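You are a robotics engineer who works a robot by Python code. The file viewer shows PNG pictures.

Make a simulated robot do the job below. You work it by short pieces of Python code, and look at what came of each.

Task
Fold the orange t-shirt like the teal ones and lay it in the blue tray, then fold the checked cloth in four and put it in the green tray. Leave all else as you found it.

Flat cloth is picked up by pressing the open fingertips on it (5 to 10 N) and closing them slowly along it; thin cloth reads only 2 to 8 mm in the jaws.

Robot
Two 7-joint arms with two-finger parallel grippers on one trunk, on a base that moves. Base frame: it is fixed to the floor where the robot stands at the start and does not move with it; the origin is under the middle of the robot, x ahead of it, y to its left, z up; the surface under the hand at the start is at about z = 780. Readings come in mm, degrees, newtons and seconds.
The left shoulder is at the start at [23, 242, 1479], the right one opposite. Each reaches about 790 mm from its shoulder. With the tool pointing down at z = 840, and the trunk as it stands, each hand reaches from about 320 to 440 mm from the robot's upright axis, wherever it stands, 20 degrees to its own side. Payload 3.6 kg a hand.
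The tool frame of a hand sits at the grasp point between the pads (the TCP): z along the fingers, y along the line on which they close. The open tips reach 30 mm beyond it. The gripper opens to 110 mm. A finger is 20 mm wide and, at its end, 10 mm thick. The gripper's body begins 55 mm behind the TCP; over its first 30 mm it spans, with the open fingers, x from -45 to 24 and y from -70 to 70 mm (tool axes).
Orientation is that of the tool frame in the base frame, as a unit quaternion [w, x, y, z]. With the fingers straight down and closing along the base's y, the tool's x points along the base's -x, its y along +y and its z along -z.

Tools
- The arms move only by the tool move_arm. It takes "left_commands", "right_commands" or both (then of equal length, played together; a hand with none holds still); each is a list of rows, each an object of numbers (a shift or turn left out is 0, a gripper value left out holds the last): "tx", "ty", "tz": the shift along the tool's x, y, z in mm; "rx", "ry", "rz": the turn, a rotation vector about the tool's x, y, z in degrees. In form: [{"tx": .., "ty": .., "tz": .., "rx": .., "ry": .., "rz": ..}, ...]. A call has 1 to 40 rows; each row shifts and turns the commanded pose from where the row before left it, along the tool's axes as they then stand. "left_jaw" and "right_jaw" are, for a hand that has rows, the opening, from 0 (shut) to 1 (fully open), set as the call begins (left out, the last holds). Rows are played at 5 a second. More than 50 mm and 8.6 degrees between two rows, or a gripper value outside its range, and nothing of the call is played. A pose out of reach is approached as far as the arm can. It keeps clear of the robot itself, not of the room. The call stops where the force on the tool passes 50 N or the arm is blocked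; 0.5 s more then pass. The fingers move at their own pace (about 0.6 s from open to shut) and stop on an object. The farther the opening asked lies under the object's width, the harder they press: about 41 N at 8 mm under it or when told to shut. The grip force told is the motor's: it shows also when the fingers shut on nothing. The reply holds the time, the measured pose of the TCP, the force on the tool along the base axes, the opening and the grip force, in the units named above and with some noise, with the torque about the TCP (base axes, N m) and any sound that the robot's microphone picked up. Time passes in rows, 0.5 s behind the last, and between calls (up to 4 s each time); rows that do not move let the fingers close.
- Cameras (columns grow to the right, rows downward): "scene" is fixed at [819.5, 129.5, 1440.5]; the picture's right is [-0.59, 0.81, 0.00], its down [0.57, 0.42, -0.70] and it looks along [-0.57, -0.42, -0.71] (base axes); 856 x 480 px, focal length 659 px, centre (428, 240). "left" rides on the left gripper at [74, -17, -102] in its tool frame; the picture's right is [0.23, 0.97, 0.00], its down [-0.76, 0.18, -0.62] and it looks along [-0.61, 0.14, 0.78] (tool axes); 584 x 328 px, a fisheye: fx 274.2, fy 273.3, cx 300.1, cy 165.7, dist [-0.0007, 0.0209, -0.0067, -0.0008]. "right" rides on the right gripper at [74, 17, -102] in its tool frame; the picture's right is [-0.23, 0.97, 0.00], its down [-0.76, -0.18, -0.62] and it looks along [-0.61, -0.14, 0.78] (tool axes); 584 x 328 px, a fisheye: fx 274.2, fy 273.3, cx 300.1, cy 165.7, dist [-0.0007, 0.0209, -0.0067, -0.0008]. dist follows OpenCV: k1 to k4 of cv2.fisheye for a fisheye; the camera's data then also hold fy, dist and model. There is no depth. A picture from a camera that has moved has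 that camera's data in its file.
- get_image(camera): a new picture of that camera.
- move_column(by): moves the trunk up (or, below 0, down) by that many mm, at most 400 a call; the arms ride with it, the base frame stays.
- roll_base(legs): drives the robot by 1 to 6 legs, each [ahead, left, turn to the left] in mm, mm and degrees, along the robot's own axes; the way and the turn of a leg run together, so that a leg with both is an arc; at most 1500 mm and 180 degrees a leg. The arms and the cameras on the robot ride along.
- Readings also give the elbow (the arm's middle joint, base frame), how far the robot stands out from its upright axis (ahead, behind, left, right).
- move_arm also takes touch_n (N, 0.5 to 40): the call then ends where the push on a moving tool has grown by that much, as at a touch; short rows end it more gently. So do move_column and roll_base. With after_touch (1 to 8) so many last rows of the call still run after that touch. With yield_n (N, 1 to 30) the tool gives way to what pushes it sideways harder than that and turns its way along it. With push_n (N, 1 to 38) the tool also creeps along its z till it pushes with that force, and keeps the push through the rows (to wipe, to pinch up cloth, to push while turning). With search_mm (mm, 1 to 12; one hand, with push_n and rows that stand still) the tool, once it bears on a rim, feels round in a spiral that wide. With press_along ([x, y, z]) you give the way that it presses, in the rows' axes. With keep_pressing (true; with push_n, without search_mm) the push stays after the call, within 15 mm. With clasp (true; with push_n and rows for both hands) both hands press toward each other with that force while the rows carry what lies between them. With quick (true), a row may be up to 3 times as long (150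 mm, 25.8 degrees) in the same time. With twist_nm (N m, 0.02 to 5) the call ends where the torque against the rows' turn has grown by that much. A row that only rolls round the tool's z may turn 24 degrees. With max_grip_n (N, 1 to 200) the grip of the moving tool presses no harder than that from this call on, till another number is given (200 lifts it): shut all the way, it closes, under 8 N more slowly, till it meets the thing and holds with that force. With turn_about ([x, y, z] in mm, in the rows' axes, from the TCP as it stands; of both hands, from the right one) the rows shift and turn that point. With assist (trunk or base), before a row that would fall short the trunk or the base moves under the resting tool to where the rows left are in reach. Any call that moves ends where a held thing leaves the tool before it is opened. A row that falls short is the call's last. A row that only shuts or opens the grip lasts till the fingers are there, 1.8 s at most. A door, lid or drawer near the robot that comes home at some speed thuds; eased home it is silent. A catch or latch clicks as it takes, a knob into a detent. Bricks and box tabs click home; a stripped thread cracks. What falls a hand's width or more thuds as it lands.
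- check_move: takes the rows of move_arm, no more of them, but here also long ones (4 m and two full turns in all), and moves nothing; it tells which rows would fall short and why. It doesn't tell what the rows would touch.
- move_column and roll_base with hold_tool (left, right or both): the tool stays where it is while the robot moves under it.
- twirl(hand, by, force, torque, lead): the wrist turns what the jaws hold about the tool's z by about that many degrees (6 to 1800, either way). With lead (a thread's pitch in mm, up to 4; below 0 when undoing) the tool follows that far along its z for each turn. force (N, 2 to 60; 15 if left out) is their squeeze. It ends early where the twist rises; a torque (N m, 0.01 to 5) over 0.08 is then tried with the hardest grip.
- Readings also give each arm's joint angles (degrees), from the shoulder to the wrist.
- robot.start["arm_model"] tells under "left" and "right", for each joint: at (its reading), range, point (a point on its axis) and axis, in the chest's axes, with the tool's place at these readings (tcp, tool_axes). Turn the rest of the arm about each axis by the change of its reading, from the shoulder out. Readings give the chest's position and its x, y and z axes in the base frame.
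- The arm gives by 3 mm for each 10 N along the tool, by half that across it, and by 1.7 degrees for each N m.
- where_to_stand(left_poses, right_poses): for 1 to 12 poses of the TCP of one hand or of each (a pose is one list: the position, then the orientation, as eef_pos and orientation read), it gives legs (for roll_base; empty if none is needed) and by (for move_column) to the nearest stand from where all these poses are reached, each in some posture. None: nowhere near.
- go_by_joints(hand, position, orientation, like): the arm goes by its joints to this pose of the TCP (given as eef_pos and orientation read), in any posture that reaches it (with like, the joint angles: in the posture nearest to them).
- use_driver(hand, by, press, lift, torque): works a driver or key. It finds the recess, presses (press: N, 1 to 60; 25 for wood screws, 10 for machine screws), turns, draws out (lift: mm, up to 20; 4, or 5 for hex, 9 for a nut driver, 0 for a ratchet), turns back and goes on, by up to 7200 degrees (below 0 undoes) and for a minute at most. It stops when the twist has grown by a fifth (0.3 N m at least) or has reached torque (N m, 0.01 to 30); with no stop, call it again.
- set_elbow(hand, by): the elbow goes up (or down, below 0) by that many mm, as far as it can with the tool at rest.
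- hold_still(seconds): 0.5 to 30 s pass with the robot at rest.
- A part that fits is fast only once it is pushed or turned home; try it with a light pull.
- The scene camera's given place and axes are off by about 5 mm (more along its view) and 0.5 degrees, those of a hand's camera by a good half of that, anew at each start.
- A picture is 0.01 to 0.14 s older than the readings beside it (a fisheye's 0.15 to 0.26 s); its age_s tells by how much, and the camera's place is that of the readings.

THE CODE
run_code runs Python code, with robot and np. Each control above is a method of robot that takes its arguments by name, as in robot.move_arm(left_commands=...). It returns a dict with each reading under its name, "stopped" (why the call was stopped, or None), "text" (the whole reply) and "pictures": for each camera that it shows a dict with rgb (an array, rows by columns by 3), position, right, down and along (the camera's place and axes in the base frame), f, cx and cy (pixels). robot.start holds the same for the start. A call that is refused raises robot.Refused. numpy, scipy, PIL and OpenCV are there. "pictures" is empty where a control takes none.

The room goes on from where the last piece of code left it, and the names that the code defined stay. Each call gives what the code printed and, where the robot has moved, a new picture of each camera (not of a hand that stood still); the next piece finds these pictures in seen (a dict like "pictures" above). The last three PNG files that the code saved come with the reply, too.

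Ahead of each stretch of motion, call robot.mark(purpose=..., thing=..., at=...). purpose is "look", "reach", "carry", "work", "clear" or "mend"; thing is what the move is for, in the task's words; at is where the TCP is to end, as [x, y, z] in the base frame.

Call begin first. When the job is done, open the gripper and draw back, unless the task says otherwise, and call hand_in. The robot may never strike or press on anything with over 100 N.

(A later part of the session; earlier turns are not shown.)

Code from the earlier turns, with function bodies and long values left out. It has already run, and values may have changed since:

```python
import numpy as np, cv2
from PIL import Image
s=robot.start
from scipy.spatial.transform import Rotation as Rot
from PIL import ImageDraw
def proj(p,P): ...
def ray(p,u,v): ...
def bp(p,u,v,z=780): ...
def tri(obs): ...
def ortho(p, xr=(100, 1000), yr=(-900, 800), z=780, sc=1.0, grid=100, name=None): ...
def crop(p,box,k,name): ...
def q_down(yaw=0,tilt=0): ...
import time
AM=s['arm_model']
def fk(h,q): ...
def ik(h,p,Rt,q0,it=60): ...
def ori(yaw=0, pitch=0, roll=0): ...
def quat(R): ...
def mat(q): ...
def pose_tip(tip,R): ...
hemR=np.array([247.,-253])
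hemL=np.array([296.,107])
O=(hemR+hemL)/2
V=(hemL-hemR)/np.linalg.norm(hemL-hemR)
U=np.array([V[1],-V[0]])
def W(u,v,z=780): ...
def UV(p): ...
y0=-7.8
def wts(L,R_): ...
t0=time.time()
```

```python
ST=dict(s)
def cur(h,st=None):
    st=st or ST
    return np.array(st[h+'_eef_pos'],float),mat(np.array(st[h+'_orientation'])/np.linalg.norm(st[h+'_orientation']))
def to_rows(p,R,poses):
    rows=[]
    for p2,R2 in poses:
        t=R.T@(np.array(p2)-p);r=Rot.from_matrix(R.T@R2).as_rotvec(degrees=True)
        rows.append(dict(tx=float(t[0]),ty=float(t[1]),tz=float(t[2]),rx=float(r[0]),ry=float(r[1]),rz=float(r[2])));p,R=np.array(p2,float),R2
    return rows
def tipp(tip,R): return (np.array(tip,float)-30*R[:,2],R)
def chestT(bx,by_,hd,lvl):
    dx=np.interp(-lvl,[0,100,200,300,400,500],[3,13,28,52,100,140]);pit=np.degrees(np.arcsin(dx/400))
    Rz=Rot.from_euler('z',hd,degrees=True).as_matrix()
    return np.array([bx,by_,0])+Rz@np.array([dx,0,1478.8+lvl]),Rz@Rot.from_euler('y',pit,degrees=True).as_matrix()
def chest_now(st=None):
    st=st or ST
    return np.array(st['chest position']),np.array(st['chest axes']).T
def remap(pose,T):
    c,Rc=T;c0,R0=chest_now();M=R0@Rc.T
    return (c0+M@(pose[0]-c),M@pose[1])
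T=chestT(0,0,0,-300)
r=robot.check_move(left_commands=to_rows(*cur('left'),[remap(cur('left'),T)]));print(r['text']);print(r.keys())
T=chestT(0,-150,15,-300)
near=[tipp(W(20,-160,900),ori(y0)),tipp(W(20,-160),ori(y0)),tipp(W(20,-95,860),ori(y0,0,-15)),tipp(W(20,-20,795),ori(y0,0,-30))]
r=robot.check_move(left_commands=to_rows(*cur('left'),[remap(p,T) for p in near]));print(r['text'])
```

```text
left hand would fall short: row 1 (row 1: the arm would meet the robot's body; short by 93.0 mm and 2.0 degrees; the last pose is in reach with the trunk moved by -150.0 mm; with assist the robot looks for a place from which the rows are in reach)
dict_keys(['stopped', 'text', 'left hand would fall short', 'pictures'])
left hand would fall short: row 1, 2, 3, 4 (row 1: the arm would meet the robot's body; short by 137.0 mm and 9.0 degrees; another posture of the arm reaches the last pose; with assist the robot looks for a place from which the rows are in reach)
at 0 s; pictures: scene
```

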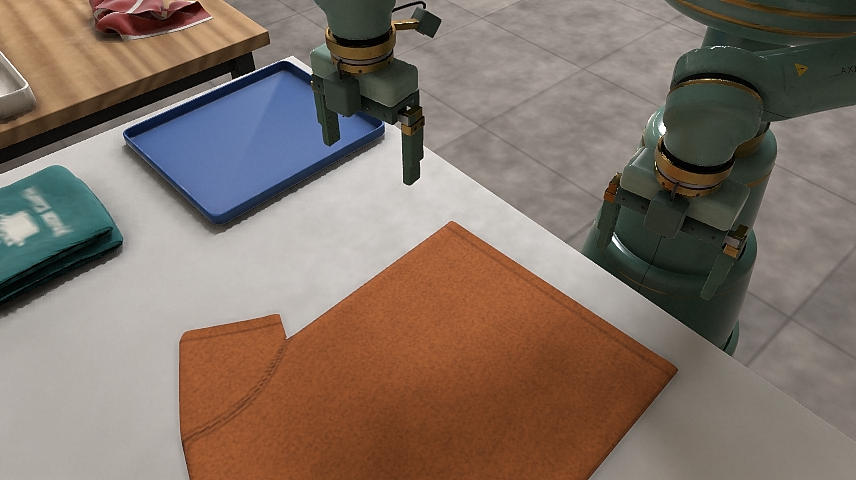

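```python
def chk(h,poses,T=None,via=None):
    ps=[remap(p,T) for p in poses] if T is not None else list(poses)
    if via is not None: ps=[via]+ps
    r=robot.check_move(**{h+'_commands':to_rows(*cur(h),ps)})
    return r['text']
def short(t):
    import re
    if 'would fall short: row' not in t: return 'OK'
    m=re.search(r'short: row ([\d, ]+)\(row \d+: ([^;]+); short by ([\d.]+) mm and ([\d.]+)',t)
    return f"r{m.group(1).split(',')[0].strip()}:{'body' if 'body' in m.group(2) else m.group(2)[:22]}:{float(m.group(3)):.0f}/{float(m.group(4)):.0f}" if m else t
t0=time.time()
print(chk('left',[(np.array([400,40,1000.]),ori())]))
def nearposes(side,yn,roll=30,pn=0):
    def o(rl): return Rot.from_euler('z',y0,degrees=True).as_matrix()@ori(0,pn,rl)@Rot.from_euler('z',-yn,degrees=True).as_matrix()
    return [tipp(W(20,side*160,880),o(0)),tipp(W(20,side*160),o(0)),tipp(W(20,side*95,860),o(side*roll/2)),tipp(W(20,side*20,795),o(side*roll))]
def farposes(side,pf,roll=30):
    return [tipp(W(350,side*240,880),ori(y0,pf)),tipp(W(350,side*240),ori(y0,pf)),tipp(W(350,side*95,920),ori(y0,pf,side*roll/2)),tipp(W(350,-side*60,795),ori(y0,pf,side*roll))]
for st in [(-40,-150,15,-300),(-40,-220,25,-300),(-20,-300,45,-300),(-50,-100,0,-400),(-80,-150,10,-400),(-50,-220,30,-400)]:
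    T=chestT(*st)
    print(st,'near',[ (yn,short(chk('left',nearposes(-1,yn),T,via=(np.array([400,60,1100.]),ori(yn/2))))) for yn in (0,90,-90,179,-179)],'far',[(pf,short(chk('right',farposes(-1,pf),T))) for pf in (0,15,30)],round(time.time()-t0))
```

```text
every row is in reach
(-40, -150, 15, -300) near [(0, 'r3:the arm would meet the:89/0'), (90, 'r2:joint 2, 7 at its end :83/7'), (-90, 'OK'), (179, 'r1:body:12/5'), (-179, 'r3:body:89/0')] far [(0, 'r4:joint 7 at its end (1 :139/10'), (15, 'r4:joint 2, 7 at its end :97/7'), (30, 'r4:joint 2, 7 at its end :92/7')] 1
(-40, -220, 25, -300) near [(0, 'r3:the arm would meet the:45/0'), (90, 'r2:joint 2, 7 at its end :47/3'), (-90, 'OK'), (179, 'r1:body:12/5'), (-179, 'r3:body:45/0')] far [(0, 'r4:joint 7 at its end (1 :132/10'), (15, 'r4:joint 7 at its end (1 :99/7'), (30, 'r4:joint 7 at its end (1 :100/7')] 3
(-20, -300, 45, -300) near [(0, 'r2:body:31/5'), (90, 'r2:joint 2, 7 at its end :12/0'), (-90, 'r3:body:66/0'), (179, 'r1:body:12/5'), (-179, 'r3:body:92/0')] far [(0, 'r3:joint 6, 7 at its end :94/7'), (15, 'r4:joint 7 at its end (1 :60/4'), (30, 'r4:joint 7 at its end (1 :68/5')] 4
(-50, -100, 0, -400) near [(0, 'r4:body:55/8'), (90, 'r2:joint 2, 7 at its end :63/7'), (-90, 'OK'), (179, 'r1:body:12/5'), (-179, 'OK')] far [(0, 'r4:joint 2 at its end (1 :147/11'), (15, 'r4:joint 2, 7 at its end :77/6'), (30, 'r4:joint 2, 7 at its end :48/3')] 6
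(-80, -150, 10, -400) near [(0, 'OK'), (90, 'r2:joint 2, 7 at its end :23/2'), (-90, 'OK'), (179, 'r1:body:12/5'), (-179, 'OK')] far [(0, 'r4:the arm is stretched:151/11'), (15, 'r4:joint 2, 7 at its end :80/6'), (30, 'r4:joint 2, 7 at its end :49/4')] 7
(-50, -220, 30, -400) near [(0, 'r2:body:145/15'), (90, 'r2:joint 2, 7 at its end :62/3'), (-90, 'OK'), (179, 'r1:body:12/5'), (-179, 'OK')] far [(0, 'r1:joint 5, 6 at its end :125/11'), (15, 'r3:joint 6, 7 at its end :119/9'), (30, 'r3:joint 6, 7 at its end :104/8')] 8
at 0 s; pictures: scene
```

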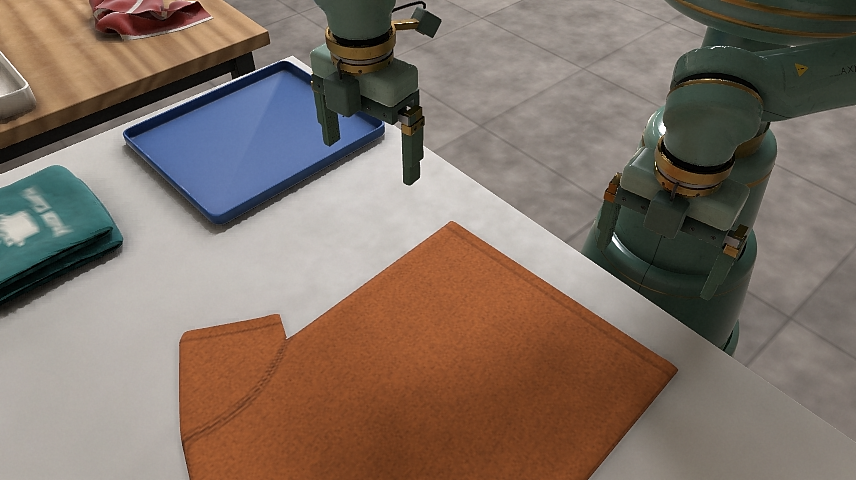

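```python
def oo(yn,pitch=0,roll=0,yb=None):
    # lean (in shirt axes) first, then the hand's own turn yn about its fingers
    return ori(y0 if yb is None else yb,pitch,roll)@Rot.from_euler('z',-yn,degrees=True).as_matrix()
def nearposes(side,yn,roll=20,pn=0):
    return [tipp(W(35,side*165,880),oo(yn,pn)),tipp(W(35,side*165),oo(yn,pn)),tipp(W(35,side*95,860),oo(yn,pn,side*roll/2)),tipp(W(35,side*20,795),oo(yn,pn,side*roll))]
def farposes(side,yn,pf,roll=20):
    return [tipp(W(345,side*240,880),oo(yn,pf)),tipp(W(345,side*240),oo(yn,pf)),tipp(W(345,side*95,920),oo(yn,pf,side*roll/2)),tipp(W(345,-side*60,795),oo(yn,pf,side*roll))]
viaL=(np.array([400,100,1100.]),ori(-45));viaR=(np.array([400,-200,1100.]),ori(45))
for st in [(-40,-30,-8,-400),(0,-35,-8,-350),(0,-35,-8,-300),(-20,-120,10,-300),(-20,-120,10,-350),(0,50,-25,-300),(0,50,-25,-350),(-40,-120,0,-400)]:
    T=chestT(*st)
    print(st,'\n  R: near',[(yn,short(chk('left',nearposes(-1,yn),T,via=viaL))) for yn in (-60,-90)],'far',[(yn,pf,short(chk('right',farposes(-1,yn,pf),T,via=viaR))) for yn in (60,90) for pf in (0,20)])
    print('  L: near',[(yn,short(chk('right',nearposes(1,yn),T,via=viaR))) for yn in (60,90)],'far',[(yn,pf,short(chk('left',farposes(1,yn,pf),T,via=viaL))) for yn in (-60,-90) for pf in (0,20)])
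```

```text
(-40, -30, -8, -400) 
  R: near [(-60, 'OK'), (-90, 'OK')] far [(60, 0, 'r5:joint 2, 5 at its end :113/6'), (60, 20, 'r5:joint 2, 5 at its end :16/1'), (90, 0, 'r5:joint 2 at its end (1 :115/6'), (90, 20, 'r5:joint 2, 5 at its end :16/1')]
  L: near [(60, 'r2:joint 5, 6 at its end :166/7'), (90, 'r2:joint 5, 6 at its end :178/17')] far [(-60, 0, 'r5:the arm is stretched:110/5'), (-60, 20, 'r5:joint 2 at its end (1 :6/0'), (-90, 0, 'r5:the arm is stretched:110/5'), (-90, 20, 'r5:joint 2 at its end (1 :8/0')]
(0, -35, -8, -350) 
  R: near [(-60, 'OK'), (-90, 'OK')] far [(60, 0, 'r5:joint 2, 5 at its end :90/4'), (60, 20, 'r5:joint 2, 5 at its end :11/1'), (90, 0, 'r5:joint 2, 5 at its end :91/5'), (90, 20, 'r5:joint 2, 5 at its end :11/1')]
  L: near [(60, 'r2:the arm would meet the:238/10'), (90, 'r2:the arm would meet the:236/25')] far [(-60, 0, 'r5:joint 2 at its end (1 :85/4'), (-60, 20, 'r5:joint 2 at its end (1 :4/0'), (-90, 0, 'r5:joint 2 at its end (1 :85/4'), (-90, 20, 'r5:joint 2 at its end (1 :4/0')]
(0, -35, -8, -300) 
  R: near [(-60, 'r3:the arm would meet the:41/0'), (-90, 'OK')] far [(60, 0, 'r5:joint 2 at its end (1 :145/7'), (60, 20, 'r5:joint 2, 5 at its end :44/2'), (90, 0, 'r5:joint 2 at its end (1 :145/7'), (90, 20, 'r5:joint 2, 5 at its end :44/2')]
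  L: near [(60, 'r2:the arm would meet the:239/10'), (90, 'r2:the arm would meet the:232/26')] far [(-60, 0, 'r5:the arm is stretched:141/7'), (-60, 20, 'r5:joint 2 at its end (1 :40/2'), (-90, 0, 'r5:the arm is stretched:141/7'), (-90, 20, 'r5:joint 2 at its end (1 :40/2')]
(-20, -120, 10, -300) 
  R: near [(-60, 'r3:body:70/0'), (-90, 'OK')] far [(60, 0, 'r5:the arm is stretched:93/5'), (60, 20, 'r5:joint 2 at its end (1 :20/1'), (90, 0, 'r5:the arm is stretched:94/5'), (90, 20, 'r5:joint 2 at its end (1 :20/1')]
  L: near [(60, 'r3:body:67/0'), (90, 'r5:the arm would meet the:62/6')] far [(-60, 0, 'r2:the arm is stretched:53/5'), (-60, 20, 'r5:joint 2 at its end (1 :113/6'), (-90, 0, 'r2:the arm is stretched:52/10'), (-90, 20, 'r5:joint 2 at its end (1 :113/6')]
(-20, -120, 10, -350) 
  R: near [(-60, 'r3:body:14/0'), (-90, 'OK')] far [(60, 0, 'r4:joint 5, 6 at its end :11/1'), (60, 20, 'OK'), (90, 0, 'r4:joint 5, 6 at its end :11/1'), (90, 20, 'OK')]
  L: near [(60, 'OK'), (90, 'OK')] far [(-60, 0, 'r2:the arm is stretched:15/1'), (-60, 20, 'r5:joint 2 at its end (1 :77/4'), (-90, 0, 'r2:the arm is stretched:16/3'), (-90, 20, 'r5:joint 2 at its end (1 :77/4')]
(0, 50, -25, -300) 
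  R: near [(-60, 'OK'), (-90, 'OK')] far [(60, 0, 'r2:the arm is stretched:51/5'), (60, 20, 'r5:joint 2, 5 at its end :130/6'), (90, 0, 'r2:the arm is stretched:52/9'), (90, 20, 'r5:joint 2, 5 at its end :130/6')]
  L: near [(60, 'r2:the arm would meet the:250/19'), (90, 'r2:the arm would meet the:239/36')] far [(-60, 0, 'r5:the arm is stretched:100/5'), (-60, 20, 'r5:the arm is stretched:23/1'), (-90, 0, 'r5:the arm is stretched:100/5'), (-90, 20, 'r5:the arm is stretched:23/1')]
(0, 50, -25, -350) 
  R: near [(-60, 'OK'), (-90, 'OK')] far [(60, 0, 'r2:the arm is stretched:17/1'), (60, 20, 'r5:joint 2, 5 at its end :91/5'), (90, 0, 'r2:the arm is stretched:17/3'), (90, 20, 'r5:joint 2, 5 at its end :91/5')]
  L: near [(60, 'r2:the arm would meet the:264/20'), (90, 'r2:joint 2, 5, 6 at its e:4/0')] far [(-60, 0, 'r5:the arm is stretched:53/3'), (-60, 20, 'OK'), (-90, 0, 'r5:the arm is stretched:54/3'), (-90, 20, 'OK')]
(-40, -120, 0, -400) 
  R: near [(-60, 'OK'), (-90, 'OK')] far [(60, 0, 'r5:joint 2, 5 at its end :109/5'), (60, 20, 'r5:joint 2, 5 at its end :31/2'), (90, 0, 'r5:joint 2, 5 at its end :110/5'), (90, 20, 'r5:joint 2, 5 at its end :31/2')]
  L: near [(60, 'r2:joint 2, 5, 6 at its e:45/1'), (90, 'r2:joint 2, 5, 6 at its e:45/3')] far [(-60, 0, 'r5:joint 2 at its end (1 :82/4'), (-60, 20, 'OK'), (-90, 0, 'r5:joint 2 at its end (1 :80/4'), (-90, 20, 'OK')]
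at 0 s; pictures: scene
```

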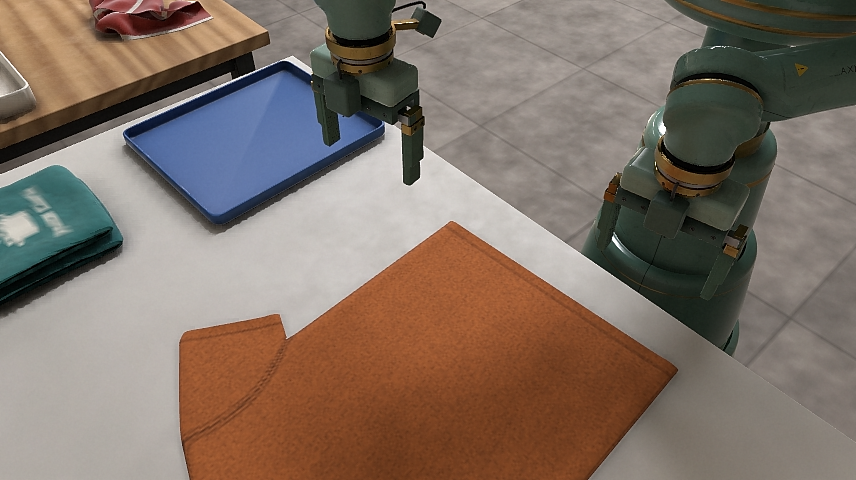

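```python
def upd(r,show=True):
    global ST
    ST.update({k:v for k,v in r.items() if k!='pictures'})
    if show: print(r['text'])
    return r
def leg_to(x,y,hd):
    bx,by_,h0=ST['robot x, y, heading'];th=hd-h0
    d=Rot.from_euler('z',-(h0+th/2),degrees=True).apply([x-bx,y-by_,0])/np.sinc(np.radians(th)/2/np.pi)
    return [float(d[0]),float(d[1]),float(th)]
robot.mark(purpose='reach',thing='orange t-shirt, right sleeve and hem corner',at=[586,-358,812])
lg=leg_to(-20,-120,10);print(lg)
r=upd(robot.roll_base(legs=[lg]))
```

```text
[-28.50612146936805, -117.93541693999502, 10.1]
time: 2.3
left_eef_pos: [252.4, -31.3, 929.1]
left_orientation: [-0.003, -0.09, 0.996, 0.001]
left_ft_force: [0.1, -0.3, -0.3]
left_torque: [0.05, 0.01, -0.01]
left_opening: 110.0
left_grip_force: 0.0
left_joint angles: [3.8, -0.4, -40.1, 83.3, 34.8, -104.6, 73.1]
left_elbow: [6.2, 108.1, 1168.0]
right_eef_pos: [403.7, -337.7, 989.8]
right_orientation: [-0.002, -0.083, 0.997, -0.001]
right_ft_force: [-0.2, 0.1, 0.2]
right_torque: [0.0, -0.02, 0.0]
right_opening: 110.0
right_grip_force: 0.1
right_joint angles: [8.2, -2.1, 10.8, 89.9, 135.4, 120.2, 128.5]
right_elbow: [114.9, -335.9, 1172.8]
trunk travel left (down, up): [-592.0, 171.0]
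robot x, y, heading: [-20.0, -118.1, 10.0]
stands out: [440.0, 300.0, 310.0, 350.0]
chest position: [-15.1, -117.4, 1478.3]
chest axes: [[0.9848, 0.1736, -0.0085], [-0.1736, 0.9848, -0.0016], [0.0081, 0.003, 1.0]]
at 2 s; pictures: scene, right, left
```

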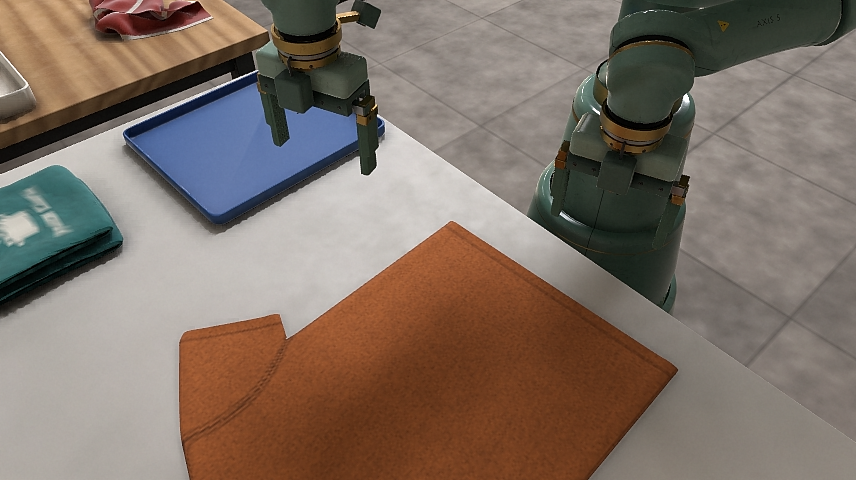

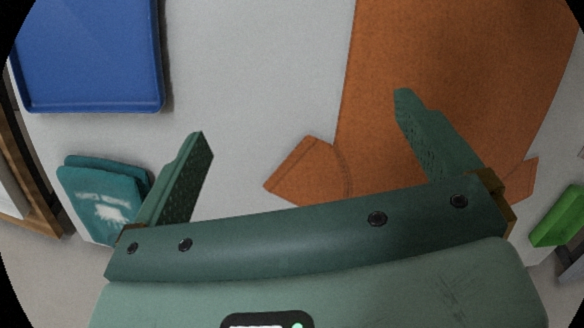

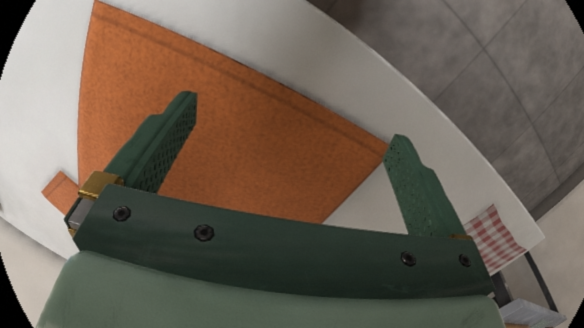

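```python
P1={k:v for k,v in seen.items()}
def ik_w(h,pose,q0,T=None):
    c,Rc=T or chest_now()
    return ik(h,Rc.T@(pose[0]-c),Rc.T@pose[1],q0,it=200)
def elbow_w(h,q,T=None):
    c,Rc=T or chest_now();return c+Rc@fk(h,q)[2][3]
hovR=(np.array([530,-350,985.]),oo(5,25))
for seed in [(20,10,-20,70,20,-90,50),(20,25,-40,70,20,-90,50)]:
    q,e=ik_w('right',hovR,seed);print(q.round(0),e,elbow_w('right',q).round(0))
    T=chestT(-20,-118,10,-350)
    q2=q
    for p in [hovR]+farposes(-1,60,10)[:2]+farposes(-1,60,20)[2:]:
        q2,e=ik_w('right',p,q2,T);print('   ',q2.round(0),round(e),elbow_w('right',q2,T).round(0))
hovL=(np.array([305,-175,925.]),oo(-90))
print(chk('left',[hovL]))
print(chk('left',[hovL,remap(hovL,chestT(-20,-118,10,-175)),remap(hovL,T)]+[remap(p,T) for p in nearposes(-1,-90)]))
```

```text
[ 18.  17. -14.  73.  30. -76.  45.] 0.43035889325479043 [ 174. -416. 1200.]
    [  60.  -22.   32.  124.   26. -163.   31.] 36 [ 333. -197.  950.]
    [  59.  -18.   35.  101.   31. -163.  -14.] 0 [ 339. -219.  941.]
    [  39.    3.   13.   96.   57. -149.    4.] 0 [ 287. -333.  863.]
    [  54.  -20.    3.   95.   34. -163.   14.] 0 [ 315. -195.  932.]
    [  72.  -15.  -49.   39.   50. -122.   35.] 0 [ 362. -194.  997.]
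[ 21.  25. -27.  73.  36. -74.  54.] 0.010583362718931925 [ 189. -448. 1217.]
    [  54.   49.  -23.  123.  119. -157.  120.] 0 [ 320. -533.  987.]
    [  51.   36.  -18.  101.  116. -163.   53.] 0 [ 331. -480.  946.]
    [  37.   13.    3.   96.   69. -148.   15.] 0 [ 286. -380.  866.]
    [  54.  -20.    3.   95.   34. -163.   14.] 0 [ 315. -195.  932.]
    [  72.  -15.  -49.   39.   50. -122.   35.] 0 [ 362. -194.  997.]
left hand would fall short: row 1 (row 1: the arm would meet the robot's body; short by 4.0 mm and 3.0 degrees; the last pose is in reach with the trunk moved by -50.0 mm; with assist the robot looks for a place from which the rows are in reach)
left hand would fall short: row 1 (row 1: the arm would meet the robot's body; short by 4.0 mm and 3.0 degrees; another posture of the arm reaches the last pose; with assist the robot looks for a place from which the rows are in reach)
at 2 s; pictures: scene
```

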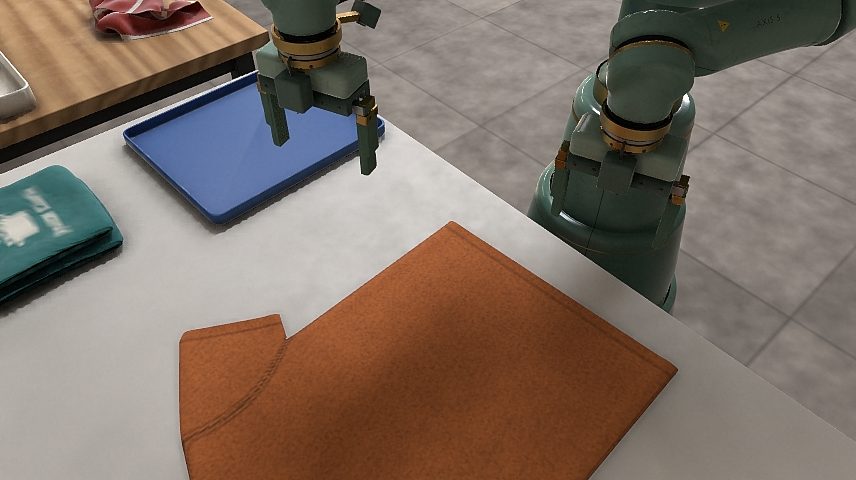

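```python
from scipy.interpolate import PchipInterpolator, CubicSpline
from scipy.spatial.transform import Slerp
def path(start,wps,n,knots=None,ease=True):
    ps=[start]+list(wps);P=np.array([p[0] for p in ps]);Rs=Rot.from_matrix([p[1] for p in ps])
    if knots is None:
        d=np.maximum(np.linalg.norm(np.diff(P,axis=0),axis=1),5*np.degrees((Rs[:-1].inv()*Rs[1:]).magnitude()))+1e-3
        knots=np.r_[0,np.cumsum(d)]/d.sum()
    knots=np.array(knots,float);knots[-1]=1
    t=np.arange(1,n+1)/n
    if ease: t=0.55*t+0.45*(t*t*(3-2*t))
    t=np.clip(t,0,1)
    pp=PchipInterpolator(knots,P)(t) if len(ps)>2 else P[0]+t[:,None]*(P[1]-P[0])
    rr=Slerp(knots,Rs)(t).as_matrix()
    return list(zip(pp,rr))
def plan(L=None,R=None,step=40,ang=7.5,knots=None,nmin=1,ease=True):
    for n in range(nmin,200):
        out={};ok=True
        for h,w in (('left',L),('right',R)):
            if w is None: continue
            rows=to_rows(*cur(h),path(cur(h),w,n,knots,ease));out[h+'_commands']=rows
            for r in rows:
                if np.linalg.norm([r['tx'],r['ty'],r['tz']])>step or np.linalg.norm([r['rx'],r['ry'],r['rz']])>ang: ok=False
        if ok: return out
def brief(r):
    ks=['time','stopped']+[h+k for h in('left','right') for k in('_eef_pos','_ft_force','_opening','_joint angles','_elbow')]
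    known=set(s.keys())
    print({k:r[k] for k in ks if k in r});print({k:v for k,v in r.items() if k not in known})
def go(L=None,R=None,step=40,ang=7.5,knots=None,nmin=1,check=True,ease=True,**kw):
    cm=plan(L,R,step,ang,knots,nmin,ease)
    n=len(next(iter(cm.values())))
    assert n<=40,n
    if check:
        t=robot.check_move(**cm)['text']
        if 'fall short' in t: raise RuntimeError(t)
    r=upd(robot.move_arm(**cm,**kw),False);print(n,'rows');brief(r);return r
hovR=(np.array([545,-352,945.]),oo(5,30))
q,e=ik_w('right',hovR,(21,30,-30,73,36,-74,54));print(q.round(0),e)
hovL=(np.array([305,-125,925.]),oo(-90))
print(chk('left',[hovL,remap(hovL,chestT(-20,-118,10,-175)),remap(hovL,T)]+[remap(p,T) for p in nearposes(-1,-90)]))
robot.mark(purpose='reach',thing='orange t-shirt, right sleeve',at=[586,-358,812])
r=upd(robot.go_by_joints(hand='right',position=list(map(float,hovR[0])),orientation=quat(hovR[1]),like=list(map(float,q))),False);brief(r)
robot.mark(purpose='reach',thing='orange t-shirt, right hem corner',at=[284,-241,812])
r=go(L=[hovL],left_jaw=0.45,ang=8.3)
```

```text
[ 24.  23. -33.  61.  27. -57.  53.] 0.2807459045504659
every row is in reach
{'time': 6.2, 'stopped': None, 'left_eef_pos': [252.3, -32.7, 929.3], 'left_ft_force': [0.1, -0.2, -0.4], 'left_opening': 110.0, 'left_joint angles': [3.8, -0.4, -40.1, 83.2, 34.8, -104.5, 73.1], 'left_elbow': [5.9, 108.1, 1169.1], 'right_eef_pos': [544.6, -352.2, 944.9], 'right_ft_force': [-0.9, 0.2, -1.2], 'right_opening': 110.0, 'right_joint angles': [23.1, 22.6, -31.6, 60.7, 26.0, -56.9, 52.6], 'right_elbow': [198.8, -435.1, 1216.9]}
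{}
16 rows
{'time': 9.9, 'stopped': None, 'left_eef_pos': [304.8, -125.2, 924.7], 'left_ft_force': [0.2, -0.5, -0.1], 'left_opening': 50.0, 'left_joint angles': [28.2, -8.3, -68.7, 55.9, 50.0, -90.0, -20.5], 'left_elbow': [124.0, 77.0, 1214.2], 'right_eef_pos': [544.9, -352.2, 944.4], 'right_ft_force': [-0.8, 0.2, -1.0], 'right_opening': 110.0, 'right_joint angles': [23.2, 22.5, -31.6, 60.5, 26.0, -56.7, 52.6], 'right_elbow': [199.0, -434.1, 1217.0]}
{"left joints allow a turn about the tool's z of": [160.0, -20.0]}
at 10 s; pictures: scene, right, left
```

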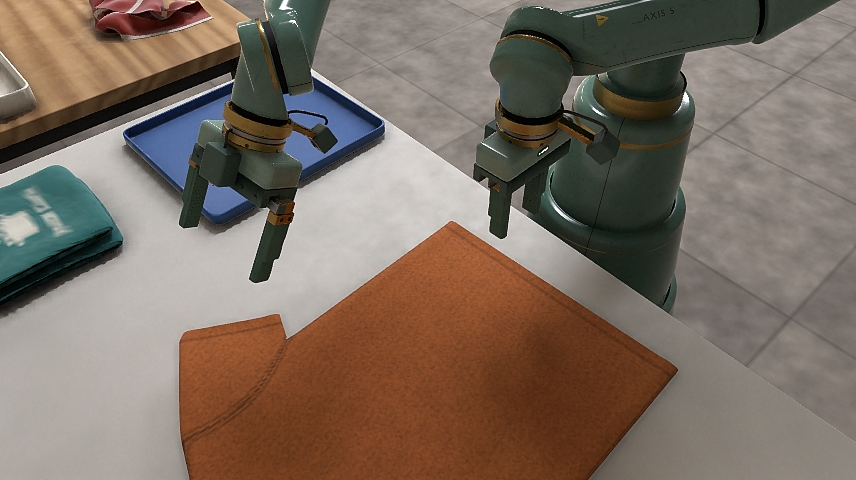

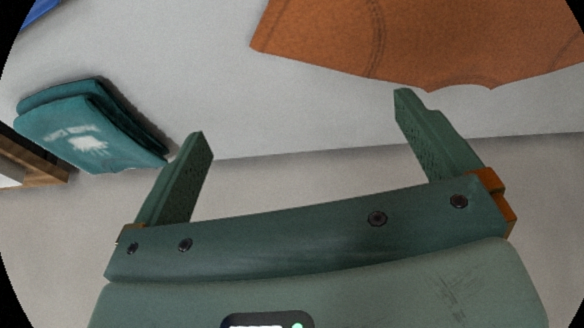

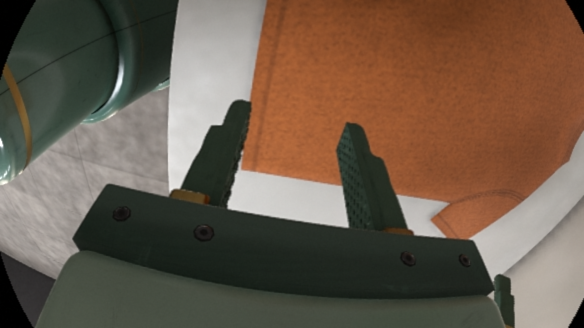

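```python
P2=dict(seen)
ortho(P2['right'],xr=(450,950),yr=(-900,200),z=782,sc=1.4,grid=50,name='a.png')
ortho(P2['right'],xr=(450,900),yr=(-900,-500),z=822,sc=2,grid=50,name='b.png')
ortho(P2['left'],xr=(150,750),yr=(-500,100),z=782,sc=1.5,grid=50,name='c.png')
```

```text
at 10 s; pictures: a.png, b.png, c.png
```

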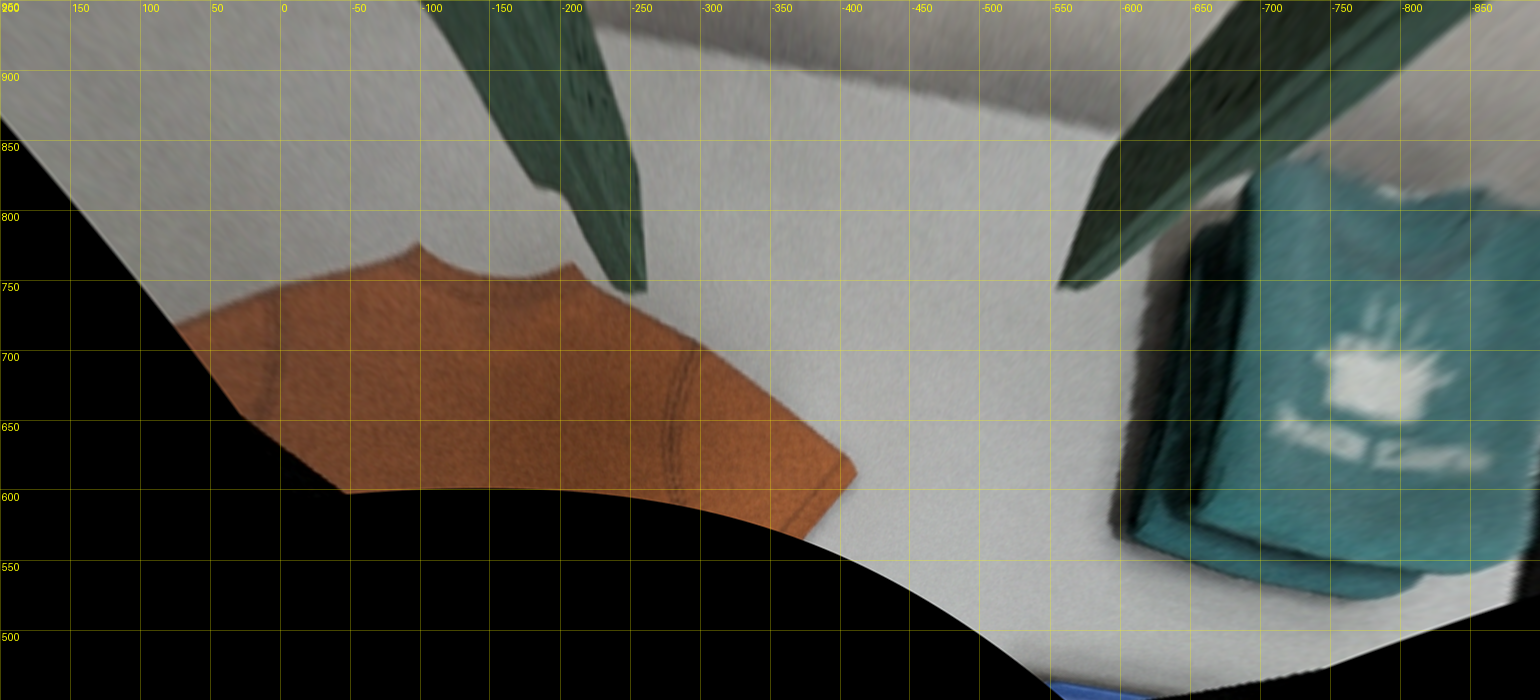

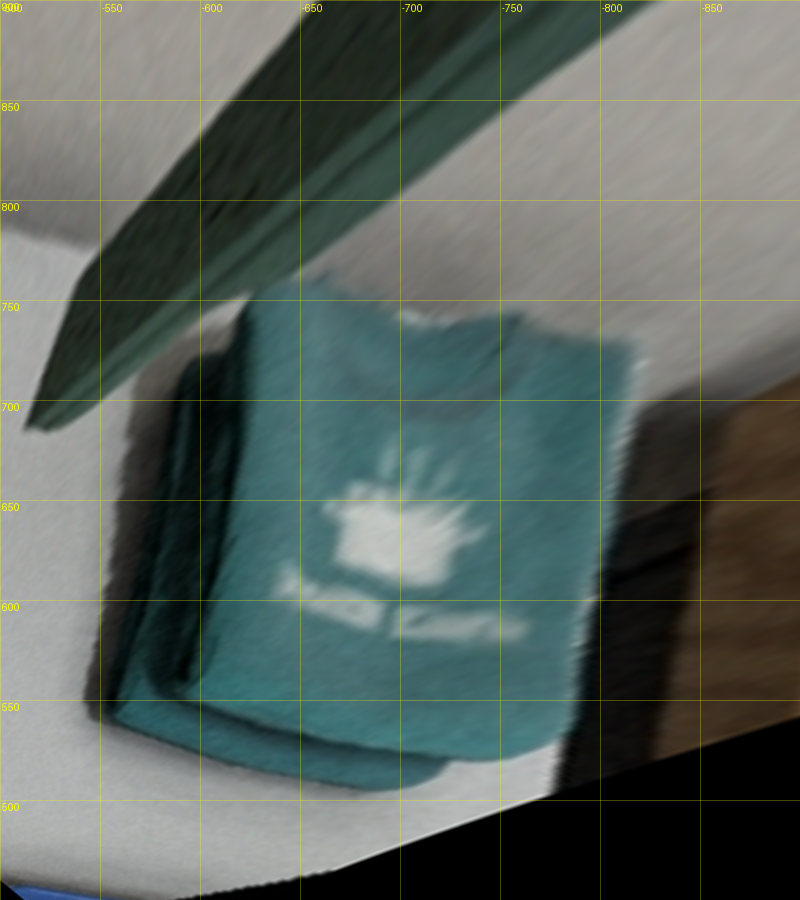

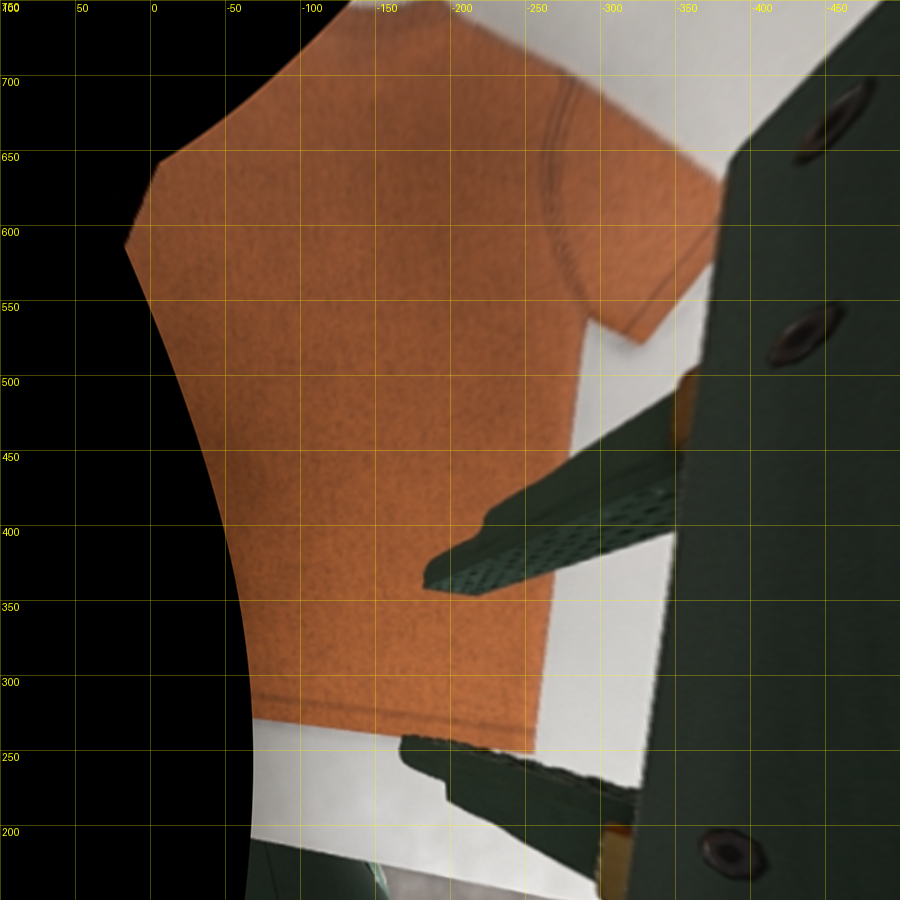

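```python
y0=-8.3;O=np.array([271.5,-74.]);U=np.array([np.cos(np.radians(y0)),np.sin(np.radians(y0))]);V=np.array([-U[1],U[0]])
robot.mark(purpose='reach',thing='orange t-shirt, right sleeve and hem corner',at=[586,-358,812])
r=upd(robot.move_column(by=-350,hold_tool='both'))
```

```text
time: 13.1
left_eef_pos: [305.2, -124.9, 925.1]
left_orientation: [-0.001, 0.754, 0.657, 0.001]
left_ft_force: [-0.1, -0.5, 0.0]
left_torque: [0.06, -0.01, 0.0]
left_opening: 50.0
left_grip_force: 0.0
left_joint angles: [29.5, -5.7, -58.8, 94.8, 79.7, -146.8, 16.3]
left_elbow: [137.3, 95.9, 1033.0]
left hand out of reach, approached as far as the arm can: row 1
right_eef_pos: [545.2, -352.8, 945.0]
right_orientation: [0.259, 0.023, 0.965, -0.029]
right_ft_force: [-0.4, 0.3, -0.9]
right_torque: [-0.03, -0.11, -0.02]
right_opening: 110.0
right_grip_force: 0.1
right_joint angles: [21.9, 30.1, -19.1, 100.2, 46.7, -99.8, 64.4]
right_elbow: [202.0, -477.1, 1050.9]
trunk travel left (down, up): [-418.0, 345.0]
robot x, y, heading: [-20.0, -118.3, 10.0]
stands out: [550.0, 300.0, 300.0, 460.0]
chest position: [5.0, -116.5, 1303.9]
chest axes: [[0.9829, 0.1731, -0.0635], [-0.1734, 0.9848, 0.0002], [0.0626, 0.0108, 0.998]]
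at 13 s; pictures: scene
```

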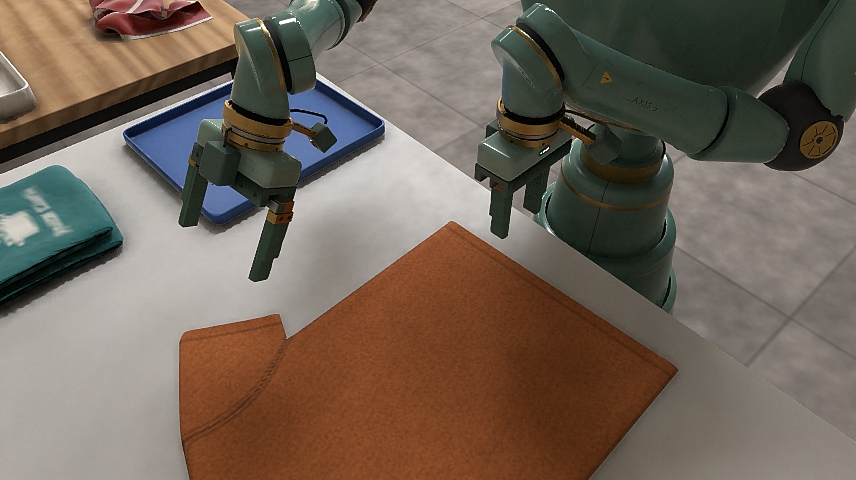

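```python
gR=np.array([581,-363,780.]);gL=W(37,-167)
preR=tipp(gR+[0,0,35],oo(60));preL=tipp(gL+[0,0,35],oo(-90))
robot.mark(purpose='reach',thing='orange t-shirt, right sleeve and hem corner',at=[581,-363,812])
print(robot.check_move(**plan([preL],[preR]))['text'])
for dz,pt in ((35,10),(50,15),(60,20)):
    print(dz,pt,chk('right',[tipp(gR+[0,0,dz],oo(60,pt))]))
for p in (W(37,-150,830),W(45,-140,830),W(45,-130,820),W(60,-150,830)):
    print(p.round(0),chk('left',[tipp(p,oo(-90))]))
```

```text
every row is in reach
35 10 every row is in reach
50 15 every row is in reach
60 20 every row is in reach
[ 286. -228.  830.] every row is in reach
[ 296. -219.  830.] every row is in reach
[ 297. -209.  820.] every row is in reach
[ 309. -231.  830.] every row is in reach
at 13 s; pictures: scene
```

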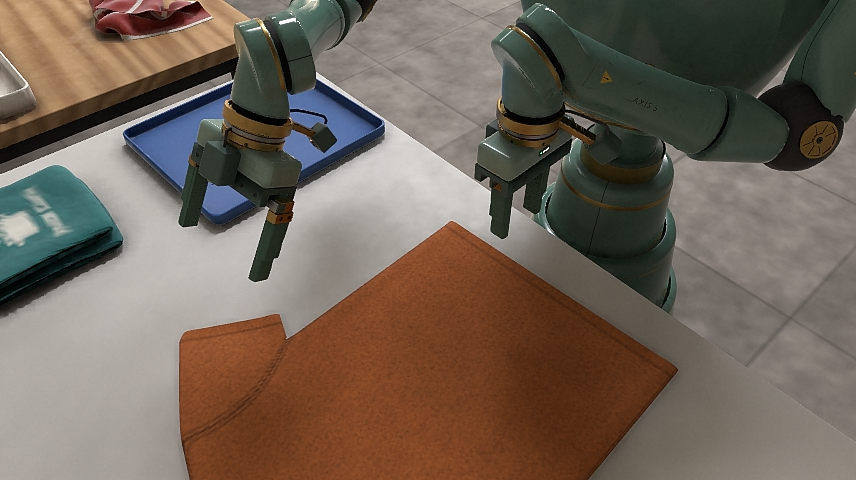

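```python
r=go([preL],[preR],left_jaw=0.4,right_jaw=0.4)
r=upd(robot.move_column(by=-150,hold_tool='both'))
```

```text
11 rows
{'time': 16.8, 'stopped': None, 'left_eef_pos': [283.3, -245.1, 845.1], 'left_ft_force': [-0.4, 0.0, 0.1], 'left_opening': 44.0, 'left_joint angles': [54.4, -21.6, -103.3, 60.6, 83.2, -90.4, 9.6], 'left_elbow': [216.1, 23.0, 1122.0], 'right_eef_pos': [580.4, -362.3, 844.6], 'right_ft_force': [0.0, 0.1, 0.1], 'right_opening': 44.0, 'right_joint angles': [48.8, 21.6, -33.0, 41.6, 66.8, -95.1, -9.3], 'right_elbow': [307.0, -410.0, 1112.1]}
{"left joints allow a turn about the tool's z of": [180.0, 0.0], "right joints allow a turn about the tool's z of": [190.0, -160.0]}
time: 19.6
left_eef_pos: [284.2, -244.8, 845.5]
left_orientation: [0.001, 0.755, 0.655, 0.001]
left_ft_force: [0.0, 0.2, 0.0]
left_torque: [-0.02, -0.01, 0.0]
left_opening: 44.0
left_grip_force: 0.1
left_joint angles: [76.9, -20.2, -95.5, 87.9, 104.7, -112.3, 37.4]
left_elbow: [299.9, 44.0, 1037.0]
right_eef_pos: [580.9, -362.9, 845.1]
right_orientation: [-0.002, -0.434, 0.901, 0.001]
right_ft_force: [0.1, 0.0, 0.1]
right_torque: [0.0, 0.0, 0.0]
right_opening: 44.0
right_grip_force: 0.0
right_joint angles: [51.4, 35.8, -28.3, 82.7, 98.4, -136.3, 28.5]
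right_elbow: [324.1, -479.0, 970.9]
trunk travel left (down, up): [-268.0, 495.0]
robot x, y, heading: [-20.0, -118.3, 10.0]
stands out: [600.0, 300.0, 310.0, 490.0]
chest position: [45.4, -109.2, 1154.6]
chest axes: [[0.969, 0.1707, -0.1785], [-0.1734, 0.9848, 0.0002], [0.1759, 0.0308, 0.9839]]
at 20 s; pictures: scene, right, left
```

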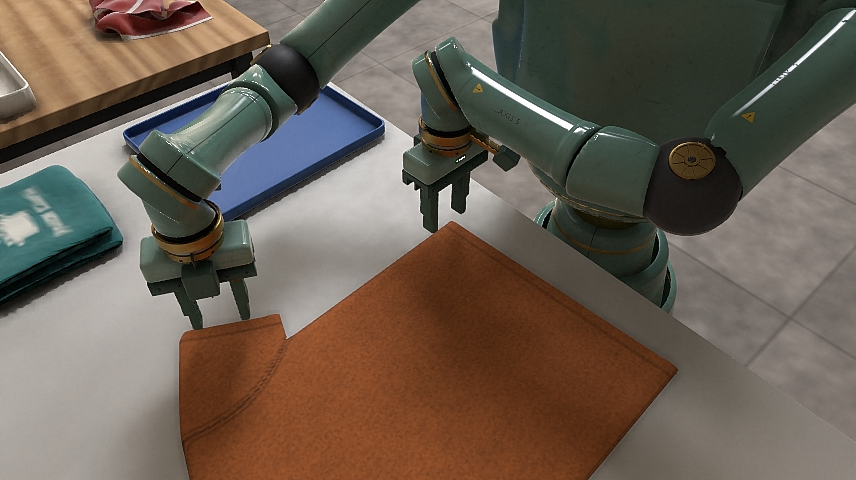

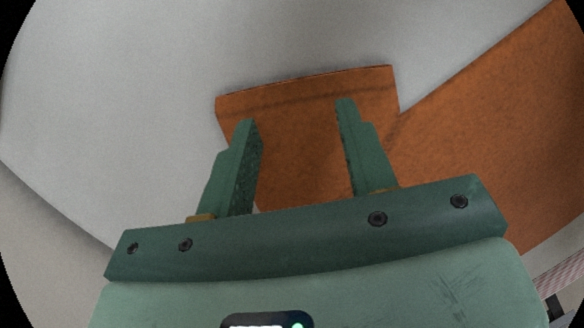

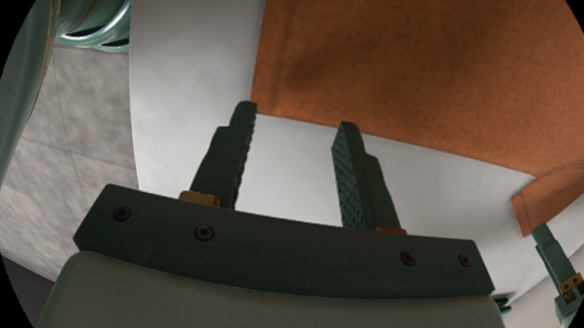

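```python
def foot(p,tips,name,k=2,op=44,crop_=None):
    im=Image.fromarray(p['rgb']);im=im.resize((im.width*k,im.height*k),Image.BICUBIC);d=ImageDraw.Draw(im)
    for tip,R,col in tips:
        for sg in(-1,1):
            c=[np.array(tip)+R@np.array([a,sg*b,0]) for a,b in[(-10,op/2),(10,op/2),(10,op/2+10),(-10,op/2+10),(-10,op/2)]]
            d.line([tuple(x) for x in (proj(p,np.array(c))+.5)*k],fill=col)
    if crop_: im=im.crop(crop_)
    im.save(name)
def tipnow(h):
    p,R=cur(h);return p+30*R[:,2],R
def sidefold(side,g_near,g_far,yn,yf,vf=97,pf=22,rn=30,rf=15,zend=14,al=6):
    un,vn=UV(g_near);uf,vfar=UV(g_far);N=[];F=[]
    for a in (25,55,90,125,155,180):
        c,sn=np.cos(np.radians(a)),np.sin(np.radians(a));f=a/180
        r1=abs(vn)-vf;r2=abs(vfar)-vf
        N.append(tipp(W(un,side*(vf+r1*c+al*f),782+0.8*r1*sn+zend*f),oo(yn,0,side*rn*f)))
        F.append(tipp(W(uf-3*min(1,2*f),side*(vf+r2*c+al*f),782+0.78*r2*sn+zend*f),oo(yf,pf*min(1,1.6*f),side*rf*f)))
    return N,F,np.array([0,25,55,90,125,155,180])/180
foot(seen['right'],[(gR+[0,0,2],cur('right')[1],'yellow'),(*tipnow('right'),'cyan')],'a.png')
foot(seen['left'],[(gL+[0,0,2],cur('left')[1],'yellow'),(*tipnow('left'),'cyan')],'b.png')
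foot(seen['scene'],[(gL+[0,0,2],cur('left')[1],'yellow'),(gR+[0,0,2],cur('right')[1],'yellow'),(*tipnow('left'),'cyan'),(*tipnow('right'),'cyan')],'c.png',k=3,crop_=(400,500,1600,1200))
print(UV(gR))
for pf,rf in ((22,15),(22,0),(30,20)):
    N,F,kn=sidefold(-1,W(45,-167),gR,-90,60,pf=pf,rf=rf)
    print(robot.check_move(left_commands=to_rows(*cur('left'),[tipp(gL,oo(-90))]+N),right_commands=to_rows(*cur('right'),[tipp(gR,oo(60))]+F))['text'])
```

```text
[ 347.97717381 -241.29470883]
every row is in reach
every row is in reach
every row is in reach
at 20 s; pictures: scene, a.png, b.png, c.png
```

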